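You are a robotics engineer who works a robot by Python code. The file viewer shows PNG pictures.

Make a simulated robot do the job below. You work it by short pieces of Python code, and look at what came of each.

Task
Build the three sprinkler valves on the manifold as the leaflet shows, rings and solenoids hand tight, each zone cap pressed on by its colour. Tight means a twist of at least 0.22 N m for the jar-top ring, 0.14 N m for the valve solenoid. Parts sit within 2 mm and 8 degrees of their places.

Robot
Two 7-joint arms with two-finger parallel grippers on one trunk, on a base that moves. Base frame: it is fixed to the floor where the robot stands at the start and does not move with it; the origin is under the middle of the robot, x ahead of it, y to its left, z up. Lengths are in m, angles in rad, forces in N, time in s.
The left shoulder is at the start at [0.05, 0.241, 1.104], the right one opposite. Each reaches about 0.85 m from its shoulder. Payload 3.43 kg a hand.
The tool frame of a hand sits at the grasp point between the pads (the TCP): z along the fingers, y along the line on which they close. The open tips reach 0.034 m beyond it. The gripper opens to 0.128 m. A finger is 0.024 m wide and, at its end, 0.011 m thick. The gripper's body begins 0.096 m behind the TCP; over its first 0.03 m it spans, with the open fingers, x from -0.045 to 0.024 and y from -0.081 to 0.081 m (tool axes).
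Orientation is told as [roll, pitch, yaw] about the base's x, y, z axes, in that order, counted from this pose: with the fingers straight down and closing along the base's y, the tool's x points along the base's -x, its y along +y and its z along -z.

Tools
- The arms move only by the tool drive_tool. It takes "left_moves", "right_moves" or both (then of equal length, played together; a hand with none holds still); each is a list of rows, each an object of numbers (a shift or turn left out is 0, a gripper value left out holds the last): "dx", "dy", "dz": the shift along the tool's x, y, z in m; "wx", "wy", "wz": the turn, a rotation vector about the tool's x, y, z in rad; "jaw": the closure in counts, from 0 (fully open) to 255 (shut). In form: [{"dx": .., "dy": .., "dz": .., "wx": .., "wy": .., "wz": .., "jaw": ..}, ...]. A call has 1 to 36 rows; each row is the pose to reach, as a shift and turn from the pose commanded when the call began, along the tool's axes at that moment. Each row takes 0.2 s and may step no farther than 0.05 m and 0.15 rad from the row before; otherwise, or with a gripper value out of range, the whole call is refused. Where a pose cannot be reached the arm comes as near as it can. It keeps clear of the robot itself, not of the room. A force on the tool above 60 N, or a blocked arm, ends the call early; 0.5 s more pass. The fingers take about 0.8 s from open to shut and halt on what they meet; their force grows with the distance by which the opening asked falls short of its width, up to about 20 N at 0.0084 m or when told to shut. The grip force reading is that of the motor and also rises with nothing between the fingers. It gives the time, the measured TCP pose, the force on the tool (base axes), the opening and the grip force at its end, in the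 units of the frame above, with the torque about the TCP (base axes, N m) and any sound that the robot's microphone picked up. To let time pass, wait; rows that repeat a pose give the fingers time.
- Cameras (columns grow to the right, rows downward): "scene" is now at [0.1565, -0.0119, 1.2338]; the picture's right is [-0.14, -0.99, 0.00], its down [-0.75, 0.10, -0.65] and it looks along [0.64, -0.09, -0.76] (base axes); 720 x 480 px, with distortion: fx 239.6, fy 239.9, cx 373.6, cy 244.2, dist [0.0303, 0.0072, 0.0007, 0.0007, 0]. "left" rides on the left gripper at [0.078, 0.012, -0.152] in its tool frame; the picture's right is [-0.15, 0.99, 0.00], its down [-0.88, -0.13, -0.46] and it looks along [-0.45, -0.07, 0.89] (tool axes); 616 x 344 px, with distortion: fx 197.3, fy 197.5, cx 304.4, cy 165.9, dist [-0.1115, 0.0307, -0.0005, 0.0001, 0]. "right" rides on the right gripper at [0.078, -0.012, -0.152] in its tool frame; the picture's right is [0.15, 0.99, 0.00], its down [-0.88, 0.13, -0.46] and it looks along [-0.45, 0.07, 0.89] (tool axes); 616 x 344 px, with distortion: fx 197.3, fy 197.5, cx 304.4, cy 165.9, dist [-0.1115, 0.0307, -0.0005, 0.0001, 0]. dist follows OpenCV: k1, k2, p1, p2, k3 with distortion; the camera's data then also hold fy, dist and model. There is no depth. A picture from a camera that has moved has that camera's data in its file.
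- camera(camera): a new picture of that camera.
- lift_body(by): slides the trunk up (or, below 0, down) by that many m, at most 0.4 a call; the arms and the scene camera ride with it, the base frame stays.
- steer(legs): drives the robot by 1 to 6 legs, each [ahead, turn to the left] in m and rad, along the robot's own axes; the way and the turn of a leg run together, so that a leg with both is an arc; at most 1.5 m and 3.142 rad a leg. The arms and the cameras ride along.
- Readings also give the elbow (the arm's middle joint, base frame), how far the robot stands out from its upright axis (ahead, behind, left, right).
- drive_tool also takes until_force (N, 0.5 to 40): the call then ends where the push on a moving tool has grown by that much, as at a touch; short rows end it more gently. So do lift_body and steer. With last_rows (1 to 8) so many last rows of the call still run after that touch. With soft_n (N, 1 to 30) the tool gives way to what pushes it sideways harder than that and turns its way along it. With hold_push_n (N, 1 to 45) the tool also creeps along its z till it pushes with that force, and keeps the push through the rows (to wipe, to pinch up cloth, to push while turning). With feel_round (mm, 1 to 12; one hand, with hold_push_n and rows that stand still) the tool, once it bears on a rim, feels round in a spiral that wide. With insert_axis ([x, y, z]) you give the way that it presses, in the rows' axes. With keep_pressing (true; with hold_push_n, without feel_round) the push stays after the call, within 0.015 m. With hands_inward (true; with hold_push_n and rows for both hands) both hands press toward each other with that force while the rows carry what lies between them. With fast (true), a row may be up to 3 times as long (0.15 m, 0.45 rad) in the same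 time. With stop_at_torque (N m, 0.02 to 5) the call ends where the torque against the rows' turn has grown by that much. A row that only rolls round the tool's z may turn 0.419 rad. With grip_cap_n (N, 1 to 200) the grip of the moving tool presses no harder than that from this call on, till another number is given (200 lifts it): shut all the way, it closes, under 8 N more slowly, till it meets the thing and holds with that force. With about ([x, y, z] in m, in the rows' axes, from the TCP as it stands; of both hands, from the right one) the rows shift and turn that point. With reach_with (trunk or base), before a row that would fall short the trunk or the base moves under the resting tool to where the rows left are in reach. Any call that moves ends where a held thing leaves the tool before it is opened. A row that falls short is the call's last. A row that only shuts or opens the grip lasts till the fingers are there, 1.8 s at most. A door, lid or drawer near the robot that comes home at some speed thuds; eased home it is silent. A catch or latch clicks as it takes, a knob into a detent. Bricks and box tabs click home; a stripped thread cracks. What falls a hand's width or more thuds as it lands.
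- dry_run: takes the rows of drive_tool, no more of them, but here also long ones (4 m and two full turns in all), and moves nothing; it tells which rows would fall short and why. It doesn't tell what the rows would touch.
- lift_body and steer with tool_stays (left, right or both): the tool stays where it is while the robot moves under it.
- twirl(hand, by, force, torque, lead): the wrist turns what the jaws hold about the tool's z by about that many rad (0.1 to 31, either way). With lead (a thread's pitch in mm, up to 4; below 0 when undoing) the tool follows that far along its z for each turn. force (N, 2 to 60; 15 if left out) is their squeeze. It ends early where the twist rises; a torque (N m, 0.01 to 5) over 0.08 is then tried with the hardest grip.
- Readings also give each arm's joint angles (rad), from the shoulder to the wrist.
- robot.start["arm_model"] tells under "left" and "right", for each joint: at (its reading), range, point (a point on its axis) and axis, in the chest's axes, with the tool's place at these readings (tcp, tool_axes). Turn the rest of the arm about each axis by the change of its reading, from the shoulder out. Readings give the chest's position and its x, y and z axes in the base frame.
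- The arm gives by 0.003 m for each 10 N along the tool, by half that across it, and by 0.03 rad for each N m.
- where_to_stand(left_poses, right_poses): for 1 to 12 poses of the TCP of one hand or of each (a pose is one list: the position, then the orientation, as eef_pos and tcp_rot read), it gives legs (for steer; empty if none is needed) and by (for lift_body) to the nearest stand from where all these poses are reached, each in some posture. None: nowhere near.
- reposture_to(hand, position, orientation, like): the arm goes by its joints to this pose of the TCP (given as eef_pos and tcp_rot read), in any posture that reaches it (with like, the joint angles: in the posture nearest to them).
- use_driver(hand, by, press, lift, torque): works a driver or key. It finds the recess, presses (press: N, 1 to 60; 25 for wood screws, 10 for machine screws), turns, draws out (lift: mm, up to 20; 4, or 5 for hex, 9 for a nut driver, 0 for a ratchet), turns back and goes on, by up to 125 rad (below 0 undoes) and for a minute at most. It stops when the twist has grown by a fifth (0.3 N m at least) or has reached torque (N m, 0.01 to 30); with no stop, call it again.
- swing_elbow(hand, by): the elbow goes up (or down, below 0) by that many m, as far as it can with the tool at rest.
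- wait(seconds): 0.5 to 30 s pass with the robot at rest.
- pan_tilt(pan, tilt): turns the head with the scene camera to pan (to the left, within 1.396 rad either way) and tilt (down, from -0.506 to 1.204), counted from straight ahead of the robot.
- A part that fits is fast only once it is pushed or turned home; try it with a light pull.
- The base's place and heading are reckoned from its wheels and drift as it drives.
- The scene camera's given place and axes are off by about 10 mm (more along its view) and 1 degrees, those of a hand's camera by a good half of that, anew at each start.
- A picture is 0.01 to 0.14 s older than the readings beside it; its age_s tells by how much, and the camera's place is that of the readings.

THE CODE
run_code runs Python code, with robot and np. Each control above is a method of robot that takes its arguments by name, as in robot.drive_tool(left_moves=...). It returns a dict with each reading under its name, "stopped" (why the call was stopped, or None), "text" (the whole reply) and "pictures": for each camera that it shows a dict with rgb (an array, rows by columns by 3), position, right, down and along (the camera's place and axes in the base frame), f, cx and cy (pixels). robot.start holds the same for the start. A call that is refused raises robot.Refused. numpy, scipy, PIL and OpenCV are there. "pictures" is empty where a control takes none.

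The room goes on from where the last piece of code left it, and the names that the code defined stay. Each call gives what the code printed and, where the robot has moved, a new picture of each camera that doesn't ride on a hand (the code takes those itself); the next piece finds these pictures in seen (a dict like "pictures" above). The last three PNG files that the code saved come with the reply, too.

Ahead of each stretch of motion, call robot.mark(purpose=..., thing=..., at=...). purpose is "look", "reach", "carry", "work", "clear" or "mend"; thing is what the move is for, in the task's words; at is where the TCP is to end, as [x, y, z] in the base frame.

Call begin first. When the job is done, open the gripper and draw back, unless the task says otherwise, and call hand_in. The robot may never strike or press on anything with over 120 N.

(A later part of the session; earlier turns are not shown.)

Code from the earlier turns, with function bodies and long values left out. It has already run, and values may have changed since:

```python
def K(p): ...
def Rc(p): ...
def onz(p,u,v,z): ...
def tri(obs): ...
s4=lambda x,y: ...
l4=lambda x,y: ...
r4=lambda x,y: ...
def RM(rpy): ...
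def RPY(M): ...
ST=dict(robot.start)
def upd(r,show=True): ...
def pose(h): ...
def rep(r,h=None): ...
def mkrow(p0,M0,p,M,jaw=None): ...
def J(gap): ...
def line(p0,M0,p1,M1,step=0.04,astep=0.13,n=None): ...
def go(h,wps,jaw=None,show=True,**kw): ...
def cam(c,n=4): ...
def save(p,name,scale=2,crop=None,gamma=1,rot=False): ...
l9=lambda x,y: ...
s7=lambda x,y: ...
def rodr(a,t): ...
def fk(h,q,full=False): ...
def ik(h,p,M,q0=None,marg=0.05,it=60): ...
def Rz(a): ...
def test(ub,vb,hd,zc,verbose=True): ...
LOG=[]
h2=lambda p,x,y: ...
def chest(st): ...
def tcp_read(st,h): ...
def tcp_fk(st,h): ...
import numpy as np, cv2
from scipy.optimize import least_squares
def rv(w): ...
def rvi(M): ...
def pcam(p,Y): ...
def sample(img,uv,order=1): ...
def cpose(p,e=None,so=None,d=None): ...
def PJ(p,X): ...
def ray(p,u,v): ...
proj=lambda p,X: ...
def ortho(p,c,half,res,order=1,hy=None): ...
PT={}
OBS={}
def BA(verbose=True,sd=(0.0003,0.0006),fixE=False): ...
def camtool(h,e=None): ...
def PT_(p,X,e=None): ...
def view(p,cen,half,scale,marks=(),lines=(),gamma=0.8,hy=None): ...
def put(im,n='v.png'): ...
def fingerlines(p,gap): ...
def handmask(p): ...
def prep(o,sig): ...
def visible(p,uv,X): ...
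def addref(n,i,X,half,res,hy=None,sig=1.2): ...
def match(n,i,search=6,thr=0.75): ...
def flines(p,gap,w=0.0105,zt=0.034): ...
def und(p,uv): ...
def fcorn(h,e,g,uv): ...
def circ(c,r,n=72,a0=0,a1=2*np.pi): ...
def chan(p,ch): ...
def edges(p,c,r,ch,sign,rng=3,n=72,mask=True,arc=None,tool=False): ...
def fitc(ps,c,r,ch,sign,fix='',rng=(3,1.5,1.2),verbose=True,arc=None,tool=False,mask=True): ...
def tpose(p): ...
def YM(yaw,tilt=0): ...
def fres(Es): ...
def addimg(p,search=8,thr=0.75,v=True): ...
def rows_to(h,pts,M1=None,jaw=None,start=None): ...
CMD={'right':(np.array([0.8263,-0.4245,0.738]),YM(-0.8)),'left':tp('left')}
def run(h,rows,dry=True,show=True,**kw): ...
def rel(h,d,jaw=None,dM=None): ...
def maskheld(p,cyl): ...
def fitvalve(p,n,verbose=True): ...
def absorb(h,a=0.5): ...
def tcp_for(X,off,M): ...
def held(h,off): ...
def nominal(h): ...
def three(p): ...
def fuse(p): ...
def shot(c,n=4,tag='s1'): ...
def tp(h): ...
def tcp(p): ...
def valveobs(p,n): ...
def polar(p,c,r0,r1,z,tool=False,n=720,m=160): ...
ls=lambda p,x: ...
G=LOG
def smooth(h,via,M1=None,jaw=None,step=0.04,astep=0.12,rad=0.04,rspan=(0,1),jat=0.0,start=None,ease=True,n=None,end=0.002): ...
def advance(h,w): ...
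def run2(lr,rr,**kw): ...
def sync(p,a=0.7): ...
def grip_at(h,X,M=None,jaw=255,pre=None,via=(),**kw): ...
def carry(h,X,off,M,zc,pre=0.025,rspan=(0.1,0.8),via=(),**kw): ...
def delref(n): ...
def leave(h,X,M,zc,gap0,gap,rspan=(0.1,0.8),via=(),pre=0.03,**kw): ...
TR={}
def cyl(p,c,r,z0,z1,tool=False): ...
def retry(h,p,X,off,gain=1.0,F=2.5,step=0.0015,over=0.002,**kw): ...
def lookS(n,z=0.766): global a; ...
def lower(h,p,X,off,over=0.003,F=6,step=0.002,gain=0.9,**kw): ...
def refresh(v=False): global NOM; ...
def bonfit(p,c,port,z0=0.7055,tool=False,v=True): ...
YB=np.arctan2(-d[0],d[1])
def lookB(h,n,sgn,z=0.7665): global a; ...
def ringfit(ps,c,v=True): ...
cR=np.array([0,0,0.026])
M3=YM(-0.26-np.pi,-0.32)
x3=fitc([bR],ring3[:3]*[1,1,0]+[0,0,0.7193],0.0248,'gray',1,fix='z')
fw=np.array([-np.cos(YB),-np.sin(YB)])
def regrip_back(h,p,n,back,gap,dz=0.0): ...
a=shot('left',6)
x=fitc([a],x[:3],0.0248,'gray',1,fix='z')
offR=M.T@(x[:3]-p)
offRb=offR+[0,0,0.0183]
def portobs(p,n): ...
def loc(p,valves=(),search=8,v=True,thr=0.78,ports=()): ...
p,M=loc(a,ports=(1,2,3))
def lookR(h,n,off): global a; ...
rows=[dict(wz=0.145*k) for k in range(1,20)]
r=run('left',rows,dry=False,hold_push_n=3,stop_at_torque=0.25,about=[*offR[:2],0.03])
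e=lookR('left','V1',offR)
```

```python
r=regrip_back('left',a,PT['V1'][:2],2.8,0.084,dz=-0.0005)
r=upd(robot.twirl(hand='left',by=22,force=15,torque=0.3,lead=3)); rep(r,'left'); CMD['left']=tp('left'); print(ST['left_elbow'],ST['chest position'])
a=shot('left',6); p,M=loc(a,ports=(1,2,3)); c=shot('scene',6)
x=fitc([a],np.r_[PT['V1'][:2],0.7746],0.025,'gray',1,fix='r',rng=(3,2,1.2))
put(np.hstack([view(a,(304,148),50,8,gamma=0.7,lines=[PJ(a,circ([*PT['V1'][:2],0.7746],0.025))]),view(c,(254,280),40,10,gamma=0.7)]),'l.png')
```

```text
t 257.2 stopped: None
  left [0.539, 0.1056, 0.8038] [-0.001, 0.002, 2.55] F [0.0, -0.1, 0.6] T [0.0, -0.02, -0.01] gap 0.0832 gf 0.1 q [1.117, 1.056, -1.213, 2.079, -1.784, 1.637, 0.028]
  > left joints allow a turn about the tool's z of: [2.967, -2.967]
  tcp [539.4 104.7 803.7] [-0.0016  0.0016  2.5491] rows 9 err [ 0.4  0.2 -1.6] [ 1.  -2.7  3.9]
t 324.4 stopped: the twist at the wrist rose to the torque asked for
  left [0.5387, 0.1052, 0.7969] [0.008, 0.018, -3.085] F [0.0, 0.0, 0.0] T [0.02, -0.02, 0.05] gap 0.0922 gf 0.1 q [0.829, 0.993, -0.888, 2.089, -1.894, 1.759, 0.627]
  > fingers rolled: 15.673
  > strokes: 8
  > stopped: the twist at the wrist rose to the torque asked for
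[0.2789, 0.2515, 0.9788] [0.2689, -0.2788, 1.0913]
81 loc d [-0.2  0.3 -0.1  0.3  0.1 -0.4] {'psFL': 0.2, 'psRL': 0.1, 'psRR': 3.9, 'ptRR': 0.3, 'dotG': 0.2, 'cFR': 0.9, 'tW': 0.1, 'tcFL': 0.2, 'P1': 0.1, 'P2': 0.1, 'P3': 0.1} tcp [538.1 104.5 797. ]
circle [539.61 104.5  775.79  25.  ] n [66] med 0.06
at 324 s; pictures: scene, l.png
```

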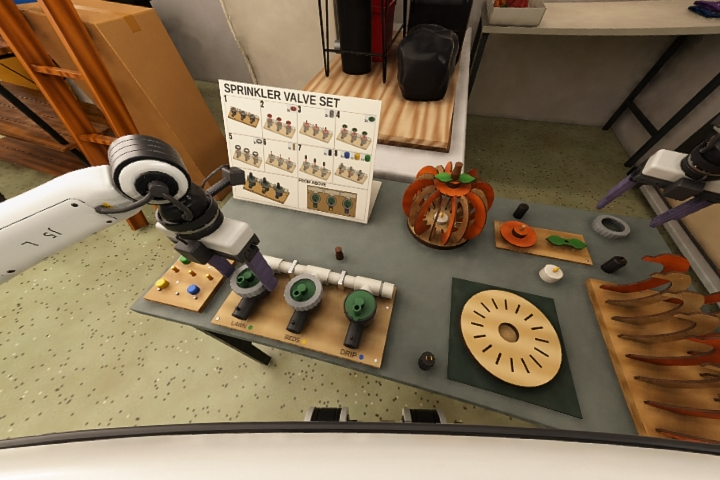

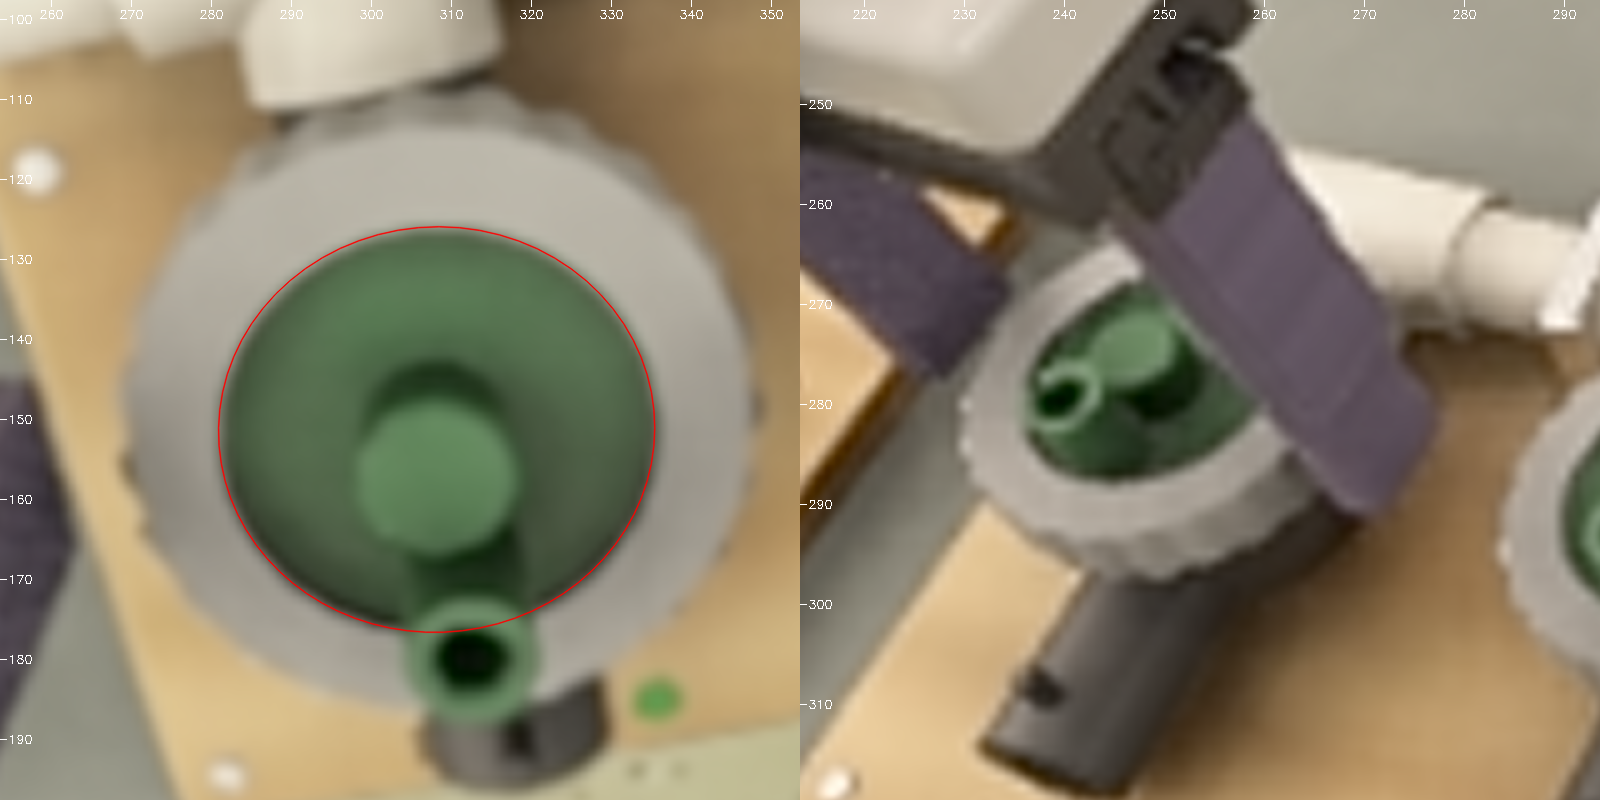

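```python
LO=np.array([0.8273,-0.0408,0.701]); Lu=np.array([0.9642,-0.0228,0.9665])-LO; Lh=np.linalg.norm(Lu); Lu/=Lh; Lv=np.array([-np.sin(YB),np.cos(YB),0])
def leaf(p,s0=0.37,s1=-0.005,t0=0.31,t1=0.0,res=0.0005):
    s=np.arange(s0,s1,-res); t=np.arange(t0,t1,-res); X=LO+s[None,:,None]*Lv+t[:,None,None]*Lu
    tt,M=cpose(p); Y=(X-tt)@M; uv=PJ(p,X); H,W=p['rgb'].shape[:2]
    ok=(Y[...,2]>0.02)&(np.hypot(Y[...,0],Y[...,1])<2.2*Y[...,2])&(uv[...,0]>0)&(uv[...,0]<W-1)&(uv[...,1]>0)&(uv[...,1]<H-1)
    o=sample(p['rgb'].astype(np.float32),uv,3 if res<0.001 else 1); q=dict(p); q.pop('mask',None); m=handmask(q)
    ok&=m[np.clip(uv[...,1],0,H-1).astype(int),np.clip(uv[...,0],0,W-1).astype(int)]==0
    return (np.clip(o,0,255)*ok[...,None]).astype(np.uint8)
ids=[p['id'] for p in LOG if p['cam']!='scene' and p['id']>13]
th_=[(i,leaf(G[i],res=0.002)) for i in ids]; th_=[(i,o) for i,o in th_ if (o.sum(2)>0).mean()>0.25]
print([i for i,o in th_]); tiles=[]
for i,o in th_[:32]: o=o.copy(); cv2.putText(o,str(i),(3,15),0,0.5,(255,0,0),2); tiles.append(o)
while len(tiles)%8: tiles.append(tiles[0]*0)
put(np.vstack([np.hstack(tiles[k:k+8]) for k in range(0,len(tiles),8)]))
```

```text
[19, 25, 41, 70, 71]
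at 324 s; pictures: v.png
```

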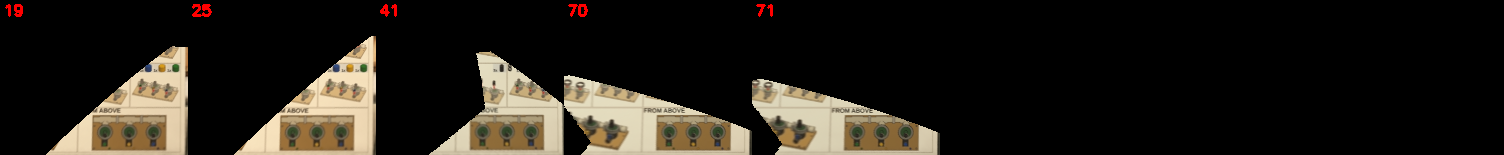

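```python
put(np.vstack([np.hstack([leaf(G[i],0.21,0.0,0.19,0.0,0.0003) for i in pr]) for pr in((25,41),(4,13))]))
put(np.hstack([leaf(G[i],0.37,0.0,0.31,0.0,0.00045) for i in (4,76)]),'w.png')
```

```text
at 324 s; pictures: v.png, w.png
```

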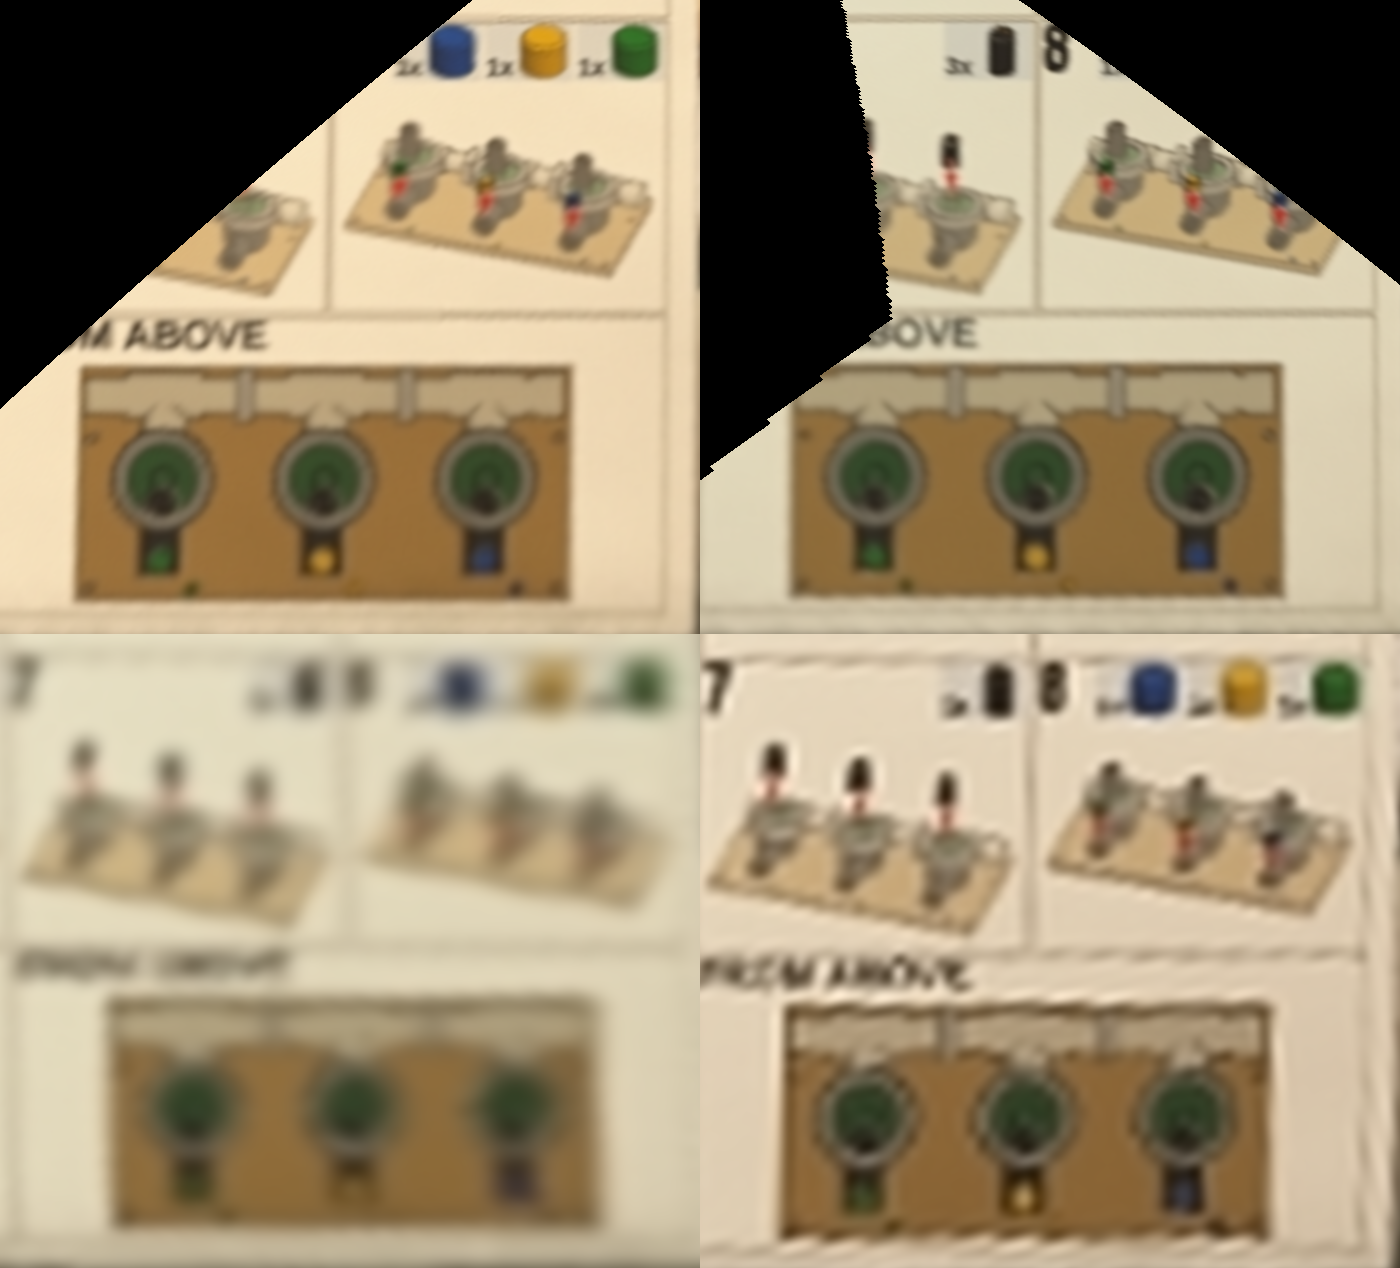

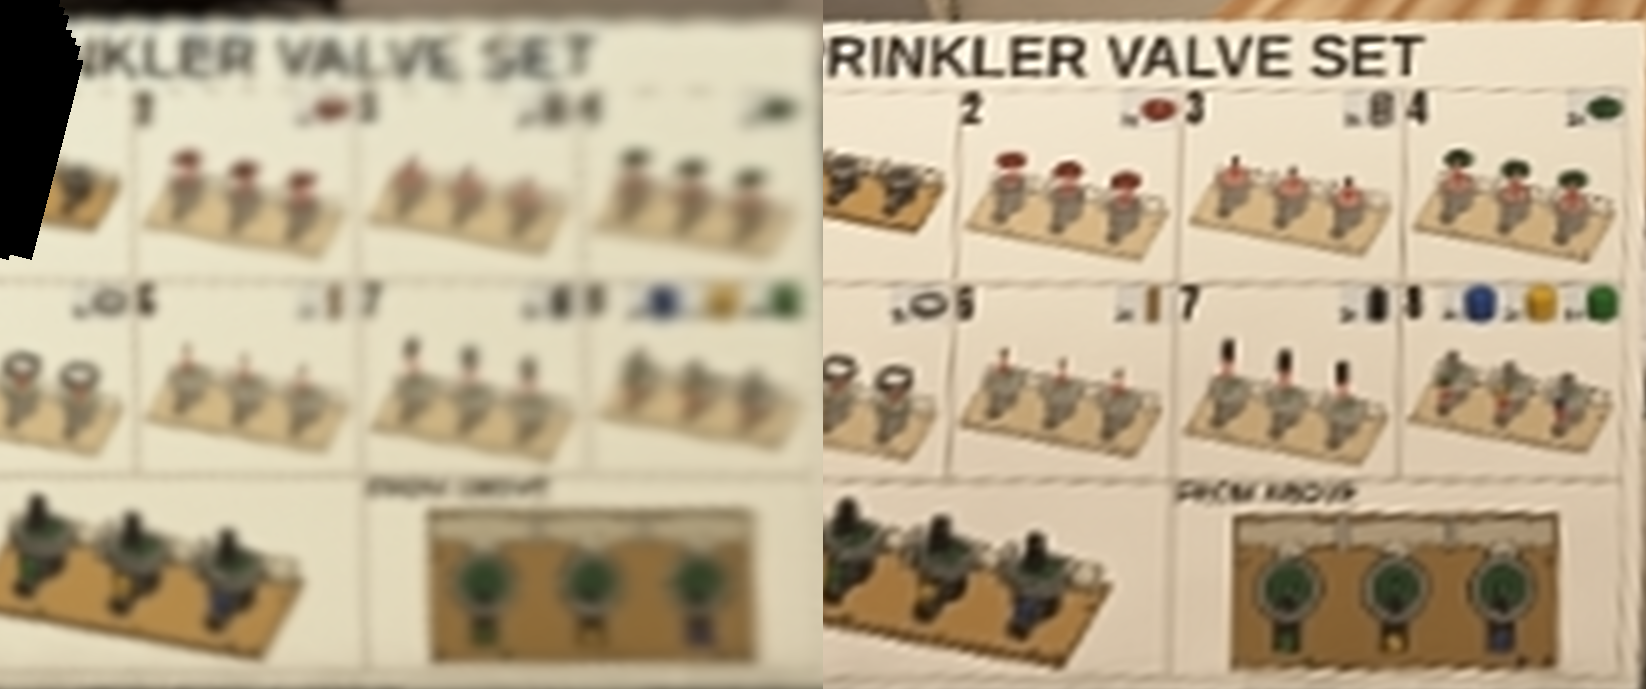

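```python
for n,o in dict(p1=[(35,399.2,166.3),(50,264,110.3),(38,319.3,111),(13,209,276.7)],p2=[(35,426.3,176),(50,273.5,152.3),(38,342.7,145.5),(45,350.7,127.7)],p3=[(35,451.5,185),(38,362.8,175.7),(45,356.5,167),(13,175,268.7)]).items():
    TR[n],e=tri([(G[i],u,v) for i,u,v in o]); print(n,TR[n]*1000,np.abs(e).max())
sync(a,0.6); p0=CMD['left'][0]; YP=YB+np.pi
robot.mark(purpose='reach',thing='plunger',at=[*TR['p1'][:2],0.757])
r=run('left',smooth('left',[np.r_[p0[:2],0.86],(*TR['p1'][:2],0.86),(*TR['p1'][:2],0.778)],YM(YP),jaw=J(0.018),jat=0.3,rspan=(0.2,0.8),end=0.001))
aL=shot('left',8); loc(aL,ports=(1,))
bR=shot('right',6); loc(bR); x3=fitc([bR],x3[:3],0.0248,'gray',1,fix='z')
sync(bR,0.7); g=tcp_for([*x3[:2],0.7145],cR,M3)
robot.mark(purpose='reach',thing='jar-top ring',at=list(g))
r=grip_at('right',g,M3)
b=shot('right',6); p,M=loc(b); x=fitc([b],x3[:3],0.0248,'gray',1,fix='z'); offR=M.T@(x[:3]-p); upR=M.T@[0,0,1.]; print(offR,upR)
put(np.hstack([view(b,(300,150),55,7,gamma=0.7,lines=[PJ(b,circ(x[:3],x[3]))]),view(aL,(308,140),55,7,gamma=1,lines=cyl(aL,TR['p1'],0.0033,0.7158,TR['p1'][2]))]),'l.png')
```

```text
p1 [523.8 227.6 730. ] 0.3
p2 [518.3 270.3 731.7] 0.3
p3 [512.8 314.1 731.4] 0.7
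t 326.8 stopped: None
  left [0.5241, 0.2288, 0.7781] [-0.004, -0.001, -3.016] F [-0.1, -0.6, 0.2] T [-0.03, 0.02, 0.0] gap 0.0184 gf 0.0 q [0.81, 1.201, -0.894, 1.838, -1.831, 1.593, 0.312]
  > left joints allow a turn about the tool's z of: [3.316, -2.618]
  tcp [523.2 227.8 777.6] [-0.0041 -0.0004 -3.0175] rows 11 err [-0.6  0.2 -0.4] [ 4.1  0.9 -0.2]
83 loc d [-0.2  0.3 -0.4 -1.4 -0.8 -0. ] {'psRL': 0.4, 'ptRR': 0.9, 'tW': 0.2, 'tcFL': 0.3, 'P1': 0.1} tcp [523.  227.9 777.2]
84 no marks
circle [1043.81 -661.02  719.3    24.64] n [72] med 0.08
t 329.5 stopped: None
  right [1.0354, -0.6579, 0.7421] [0.007, 0.322, 2.879] F [-0.2, 0.4, -0.3] T [-0.03, 0.01, -0.01] gap 0.0743 gf 20.6 q [1.255, 0.859, -1.384, 0.531, -1.731, 1.061, 0.312]
  > right joints allow a turn about the tool's z of: [2.618, -3.316]
  tcp [1036.2 -658.4  741.4] [0.0053 0.3208 2.8804] rows 6 err [0.3 0.5 2.2] [-5.   0.6 -2.9]
85 no marks
circle [1043.4  -660.46  719.3    24.89] n [72] med 0.1
[ 0.0001 -0.      0.0233] [ 0.3153  0.005  -0.949 ]
at 330 s; pictures: scene, l.png
```

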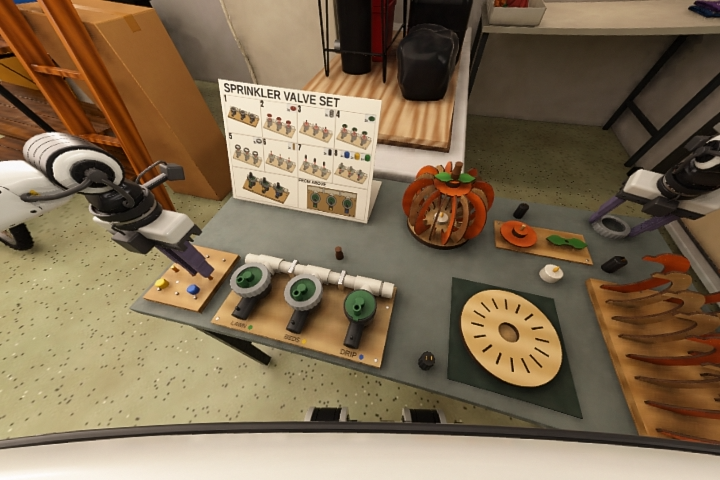

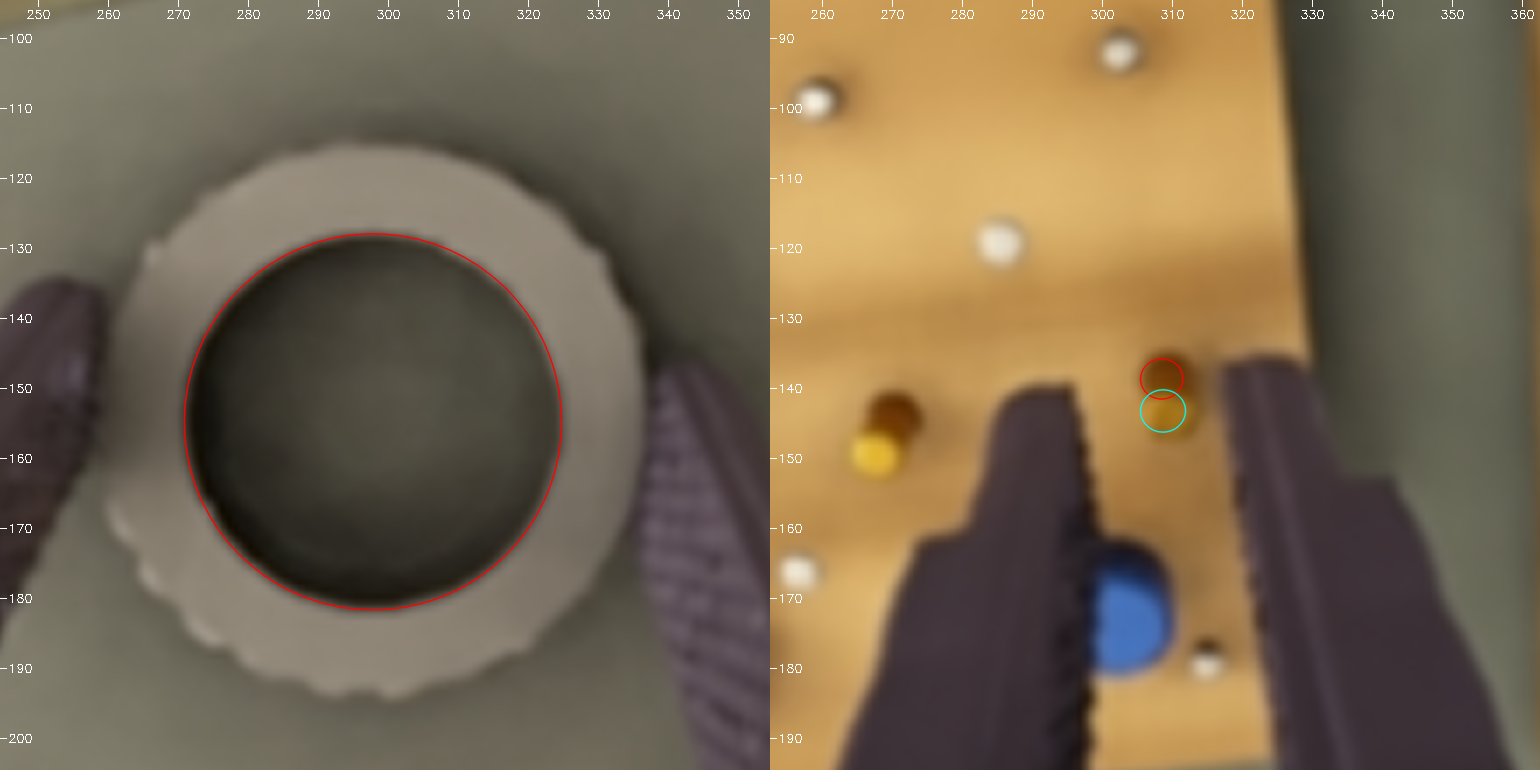

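```python
sync(b,0.5); Mp=Rz(1.9)@M3; offRb=offR-0.0183*upR
print(Mp@upR)
g=tcp_for([*(PT['V3'][:2]+0.0035*fw),0.775],offRb,Mp); p0=CMD['right'][0]
robot.mark(purpose='carry',thing='jar-top ring',at=list(g-[0,0,0.009]))
def yawpath(h,via,dyaw,**kw):
    # turn about the base's z only, so that the held thing stays level
    M0=CMD[h][1]; return smooth(h,via,M0.T@np.array([0,0,dyaw]),**kw)
rows=yawpath('right',[p0+[-0.005,0.002,0.08],(0.93,-0.61,0.925),(0.74,-0.42,0.925),(*g[:2],0.875),g],1.9,rspan=(0.25,0.82),end=0.001,step=0.045)
print(len(rows)); r=run('right',rows)
def lookRt(h,n,off,up):
    global a
    a=shot(h,6); p,M=tcp(a); X=circ(p+M@off,0.039,24); X=np.vstack([X,X-[0,0,0.018]]); m=handmask(a).copy(); cv2.fillConvexPoly(m,cv2.convexHull(PJ(a,X).round().astype(np.int32)),1); a['mask']=m
    p,M=loc(a,ports=(1,2,3)); e=p+M@off-[*PT[n][:2],0.0]; print('ring top off',e*1000,'up',M@up)
    put(np.hstack([view(a,(300,150),50,8,gamma=0.7,lines=[PJ(a,circ([*PT[n][:2],0.7832],0.009)),PJ(a,circ(PT['P'+n[1]],0.004)),PJ(a,circ(p+M@off,0.0248))]),view(a,(308,172),200,2,hy=200,gamma=0.7)]),'l.png'); return e
e=lookRt('right','V3',offR,upR)
```

```text
[0.0049 0.0011 1.    ]
29
t 335.7 stopped: None
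  right [0.5672, -0.1371, 0.8158] [-0.002, 0.32, -1.506] F [0.4, 0.0, 0.5] T [0.0, -0.03, -0.02] gap 0.0743 gf 19.5 q [1.367, 0.393, -1.576, 2.124, -1.915, 1.311, 0.464]
  > right joints allow a turn about the tool's z of: [2.967, -3.491]
  tcp [ 567.1 -136.7  816.4] [-0.0012  0.3193 -1.5051] rows 29 err [1.2 0.4 1. ] [-1.1  2.3 -2.4]
86 loc d [-0.2  0.7 -0.1  0.  -0.2 -0.1] {'dotY': 0.1, 'P2': 0.0, 'P3': 0.2} tcp [ 566.9 -136.   816.3]
ring top off [ -2.3407   0.6712 794.1854] up [0.0058 0.0019 1.    ]
at 336 s; pictures: scene, l.png
```

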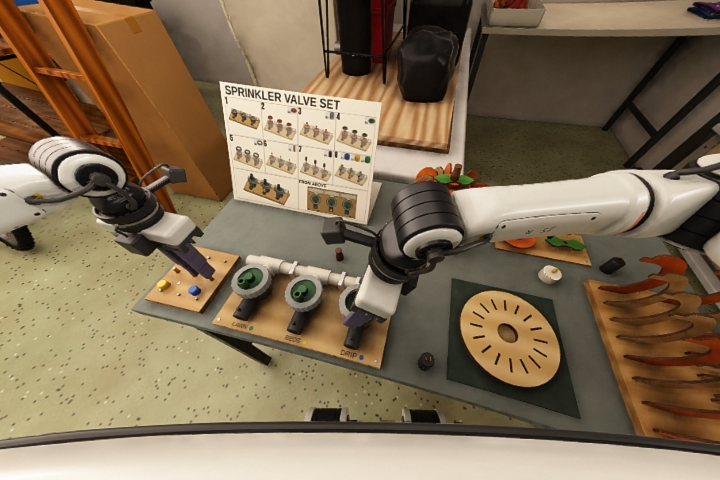

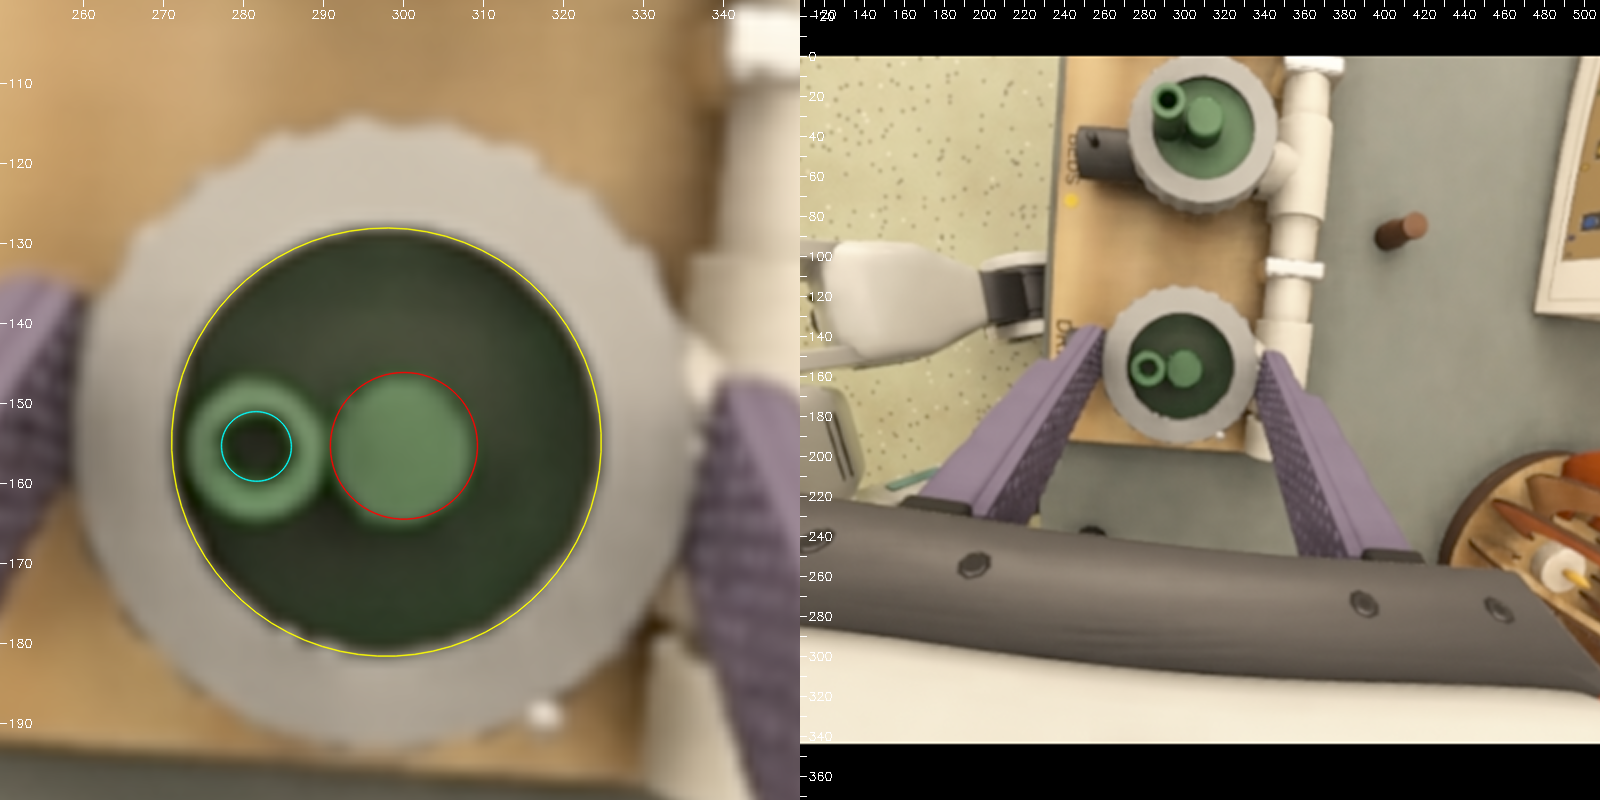

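```python
r=lower('right',a,[*PT['V3'][:2],0.783],offR,gain=0.9,F=4,over=0.003); e=lookRt('right','V3',offR,upR)
```

```text
shift [  2.3  -0.7 -11.2]
t 337.8 stopped: stopped in row 8 (right hand): the force on the tool changed by as much as was asked; the commanded pose now lies on the row's line, as far along as the tool got
  right [0.5673, -0.1376, 0.8084] [-0.002, 0.32, -1.506] F [-0.1, -1.2, 1.2] T [0.02, -0.02, 0.0] gap 0.0743 gf 20.0 q [1.353, 0.398, -1.588, 2.124, -1.934, 1.302, 0.461]
  > right joints allow a turn about the tool's z of: [2.967, -3.665]
  > stopped in row 8 (right hand): the force on the tool changed by as much as was asked; the commanded pose now lies on the row's line, as far along as the tool got
  tcp [ 567.1 -137.3  809. ] [-0.0021  0.3195 -1.5047] rows 9 err [0. 0. 0.] [0. 0. 0.]
87 loc d [ 0.   0.  -0.3 -0.5 -0.7 -0.1] {'dotY': 0.1, 'P2': 0.1, 'P3': 0.1} tcp [ 567.2 -137.3  808.7]
ring top off [ -2.055   -0.6566 786.6537] up [0.0062 0.0022 1.    ]
at 338 s; pictures: scene, l.png
```

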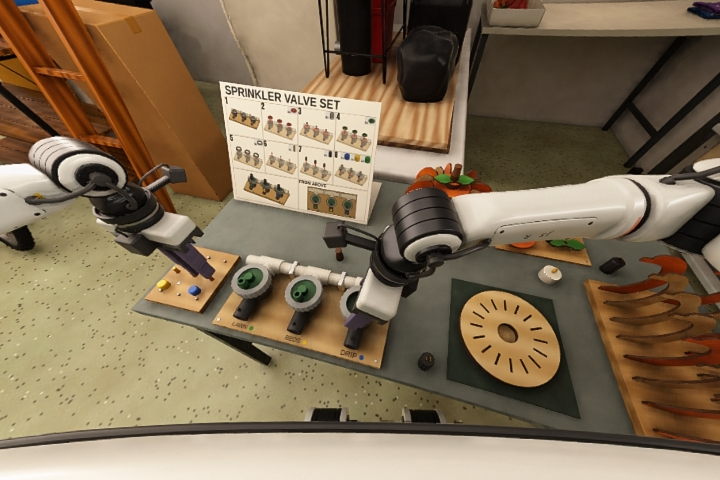

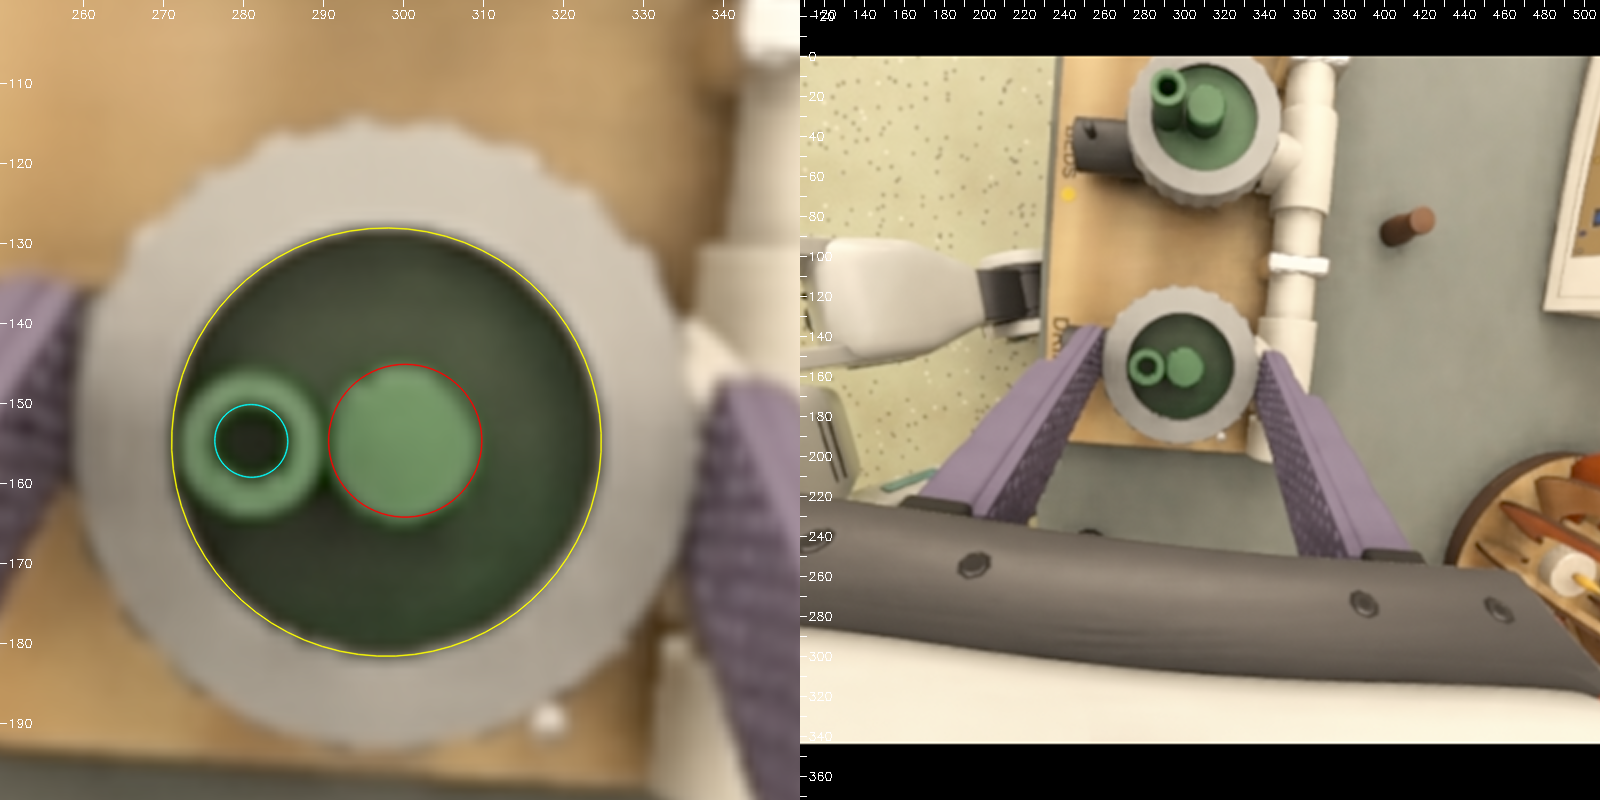

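```python
r=retry('right',a,[*PT['V3'][:2],0.783],offR,gain=0.95,F=4,step=0.001,over=0.003); e=lookRt('right','V3',offR,upR)
```

```text
t 339.4 stopped: stopped in row 6 (right hand): the force on the tool changed by as much as was asked; the commanded pose now lies on the row's line, as far along as the tool got
  right [0.5688, -0.1362, 0.8061] [-0.006, 0.32, -1.504] F [-2.3, -1.6, 0.7] T [-0.01, 0.09, 0.05] gap 0.0743 gf 20.1 q [1.347, 0.4, -1.59, 2.114, -1.934, 1.295, 0.449]
  > right joints allow a turn about the tool's z of: [2.967, -3.491]
  > stopped in row 6 (right hand): the force on the tool changed by as much as was asked; the commanded pose now lies on the row's line, as far along as the tool got
  tcp [ 569.2 -136.7  806.5] [-0.0045  0.3194 -1.5038] rows 9 err [0. 0. 0.] [0. 0. 0.]
88 loc d [ 0.   0.   0.1 -0.4 -0.6 -0.3] {'dotY': 0.1, 'P2': 0.2, 'P3': 0.6} tcp [ 569.3 -136.7  806.6]
ring top off [  0.0083  -0.0238 784.5224] up [0.0086 0.0024 1.    ]
at 339 s; pictures: scene, l.png
```

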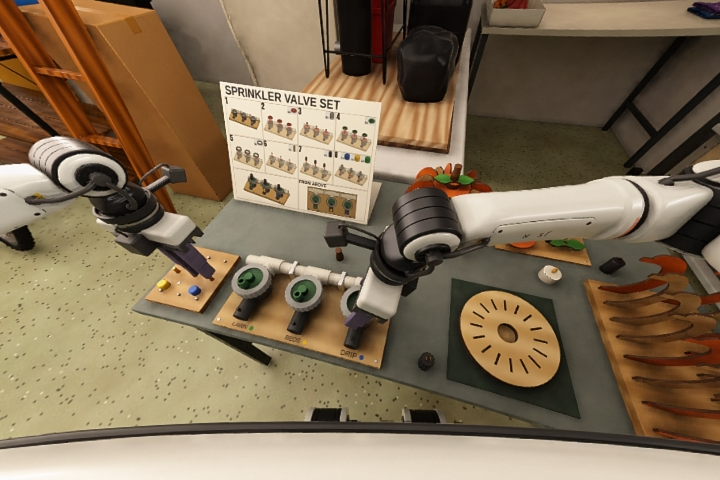

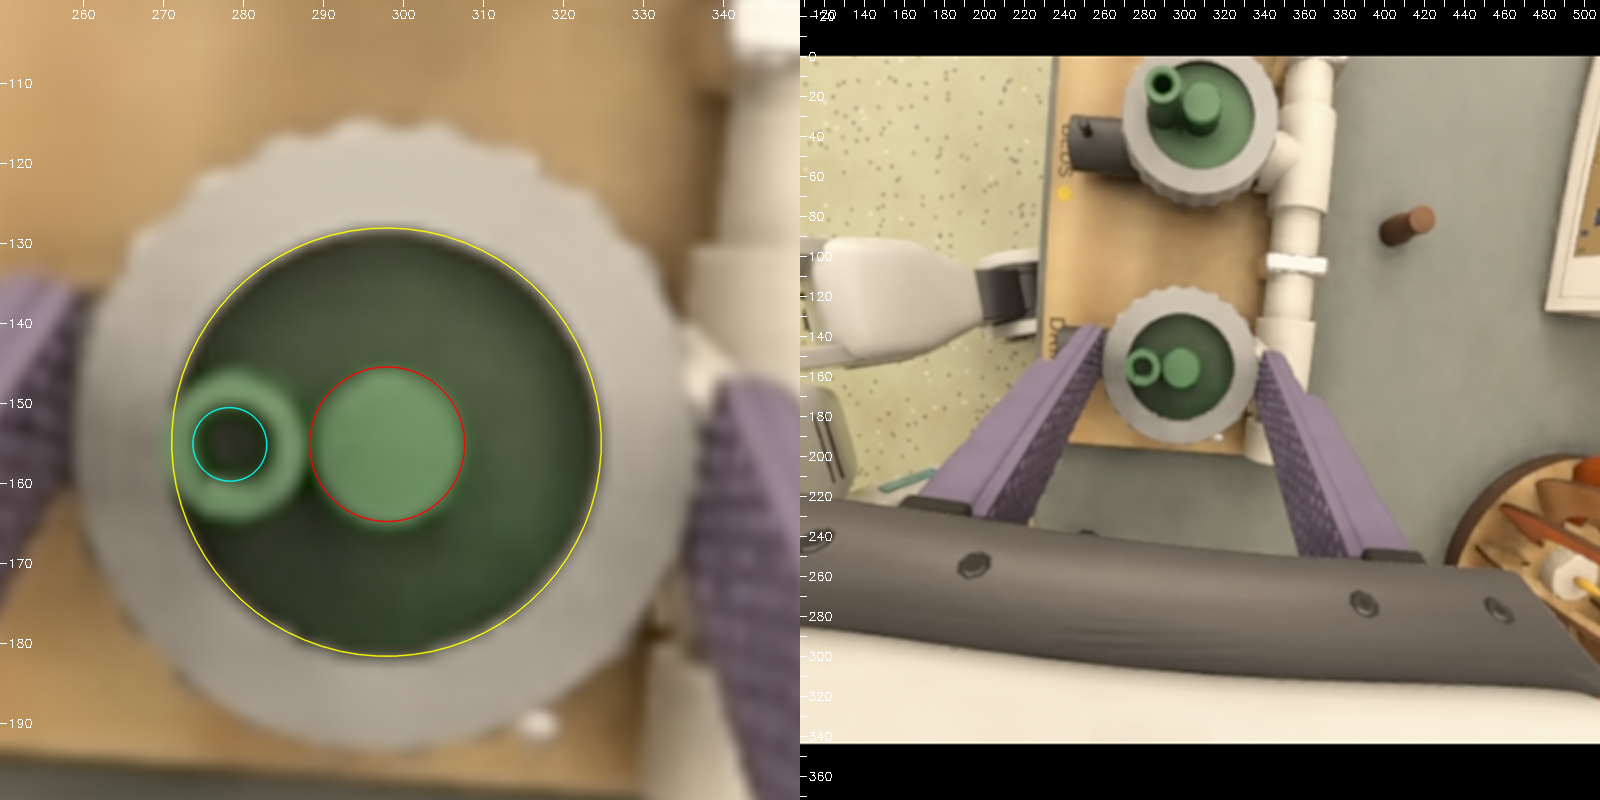

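```python
robot.mark(purpose='work',thing='jar-top ring',at=[*PT['V3'][:2],0.798])
sync(a,0.5)
rows=[rel('right',[0,0,0],J(0.088))]+smooth('right',[(*PT['V3'][:2],0.806)],YM(-0.6),rspan=(0,1),end=0.001)
r=run('right',rows)
a=shot('right',6); p,M=loc(a,ports=(1,2,3)); x=fitc([a],np.r_[PT['V3'][:2],0.7837],0.025,'gray',1,fix='z'); c=shot('scene',4)
put(view(a,(300,150),50,8,gamma=0.7,lines=[PJ(a,circ([*PT['V3'][:2],0.7837],0.025))]),'l.png'); print(p[:2]-PT['V3'][:2])
```

```text
t 342.2 stopped: None
  right [0.5692, -0.1287, 0.8069] [0.002, -0.006, -0.596] F [0.0, -0.3, 0.1] T [0.0, 0.08, 0.03] gap 0.0885 gf 0.1 q [1.494, 0.133, -1.67, 1.845, -1.679, 1.492, -0.468]
  > right joints allow a turn about the tool's z of: [3.665, -2.443]
  tcp [ 569.7 -129.1  807.2] [ 0.0022 -0.0071 -0.5971] rows 9 err [1.  0.1 1.2] [-2.2 -7.1  2.9]
89 loc d [-0.6 -0.3 -0.7 -0.1  0.1  0.1] {'psFR': 0.2, 'dotB': 0.1, 'dotY': 0.1, 'cFR': 0.1, 'DRIP': 0.0, 'P2': 0.2, 'P3': 0.5} tcp [ 569.  -129.4  806.4]
circle [ 568.57 -129.53  783.7    25.02] n [71] med 0.07
[ 0.0003 -0.0002]
at 342 s; pictures: scene, l.png
```

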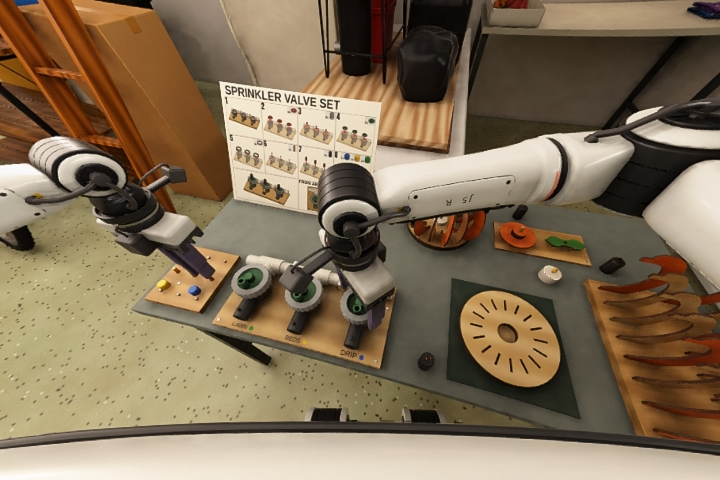

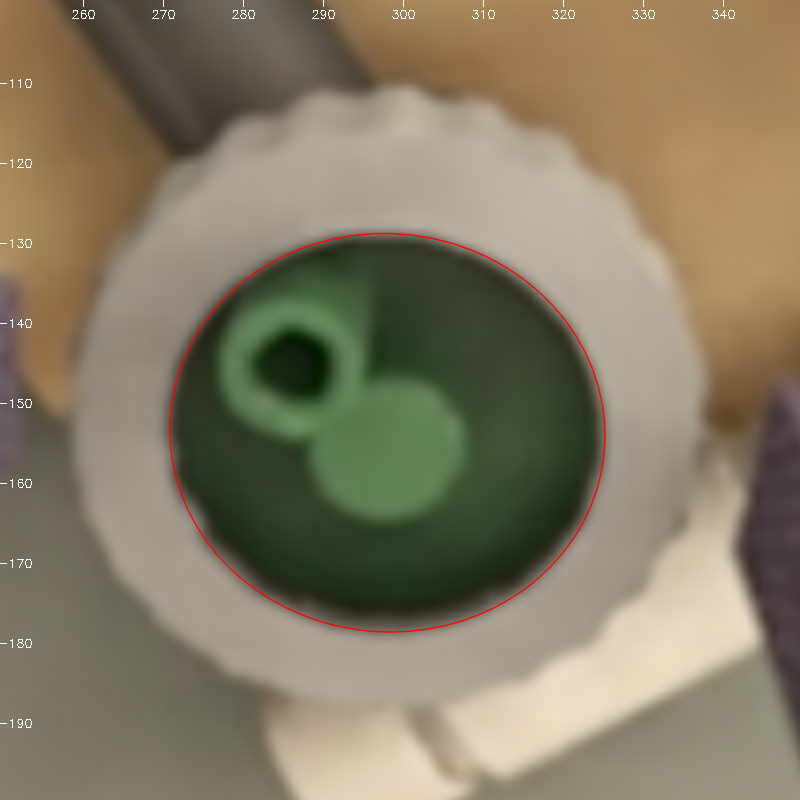

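```python
r=run('right',[dict(jaw=255)],dry=False)
r=run('right',[dict(wz=0.2*k) for k in range(1,9)],dry=False,hold_push_n=3,stop_at_torque=0.25)
assert r['stopped'] is None
r=upd(robot.twirl(hand='right',by=22,force=15,torque=0.3,lead=3)); rep(r,'right'); CMD['right']=tp('right'); print(ST['right_elbow'],ST['chest position'])
a=shot('right',6); p,M=loc(a,ports=(1,2,3)); c=shot('scene',6)
x=fitc([a],np.r_[PT['V3'][:2],0.7746],0.025,'gray',1,fix='z',rng=(3,2,1.2))
put(np.hstack([view(a,(300,150),50,8,gamma=0.7,lines=[PJ(a,circ([*PT['V3'][:2],0.7746],0.025))]),view(c,(360,305),40,10,gamma=0.7)]),'l.png')
```

```text
t 343.4 stopped: None
  right [0.5689, -0.1291, 0.8068] [0.0, -0.006, -0.596] F [-0.7, -0.1, -0.1] T [-0.01, 0.01, 0.03] gap 0.0741 gf 19.8 q [1.494, 0.133, -1.669, 1.845, -1.677, 1.494, -0.468]
  > right joints allow a turn about the tool's z of: [3.665, -2.443]
  tcp [ 569.4 -129.3  806.7] [-0.0002 -0.0073 -0.5967] rows 1 err [0.7 0.  0.7] [-4.2 -5.9  3.3]
t 345.5 stopped: None
  right [0.5672, -0.1306, 0.8051] [0.002, 0.002, -2.204] F [-1.9, -1.8, 2.8] T [-0.02, 0.2, 0.06] gap 0.0741 gf 20.3 q [1.424, 0.141, -1.609, 1.85, -1.728, 1.555, 1.131]
  > right joints allow a turn about the tool's z of: [1.92, -4.014]
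  tcp [ 568.4 -129.9  805.6] [ 0.0016  0.002  -2.2042] rows 8 err [0. 0. 0.] [0. 0. 0.]
t 412.9 stopped: the twist at the wrist rose to the torque asked for
  right [0.5681, -0.129, 0.7967] [0.002, 0.003, -2.625] F [-0.8, -0.6, -0.4] T [-0.02, 0.02, 0.04] gap 0.0925 gf 0.0 q [1.363, 0.14, -1.578, 1.841, -1.782, 1.593, 1.541]
  > fingers rolled: 16.424
  > strokes: 8
  > stopped: the twist at the wrist rose to the torque asked for
[0.6895, -0.403, 1.0301] [0.267, -0.2797, 1.0964]
91 loc d [-0.  -0.1  0.3  0.3 -0.3  0.2] {'psFL': 0.0, 'pmRL': 0.2, 'pmRR': 0.1, 'disc0': 0.1, 'disc1': 0.1, 'disc3': 0.2, 'dotG': 0.3, 'P2': 0.1, 'P3': 0.6} tcp [ 569.  -129.3  797.6]
circle [ 568.72 -129.52  774.6    25.16] n [66] med 0.06
at 413 s; pictures: scene, l.png
```

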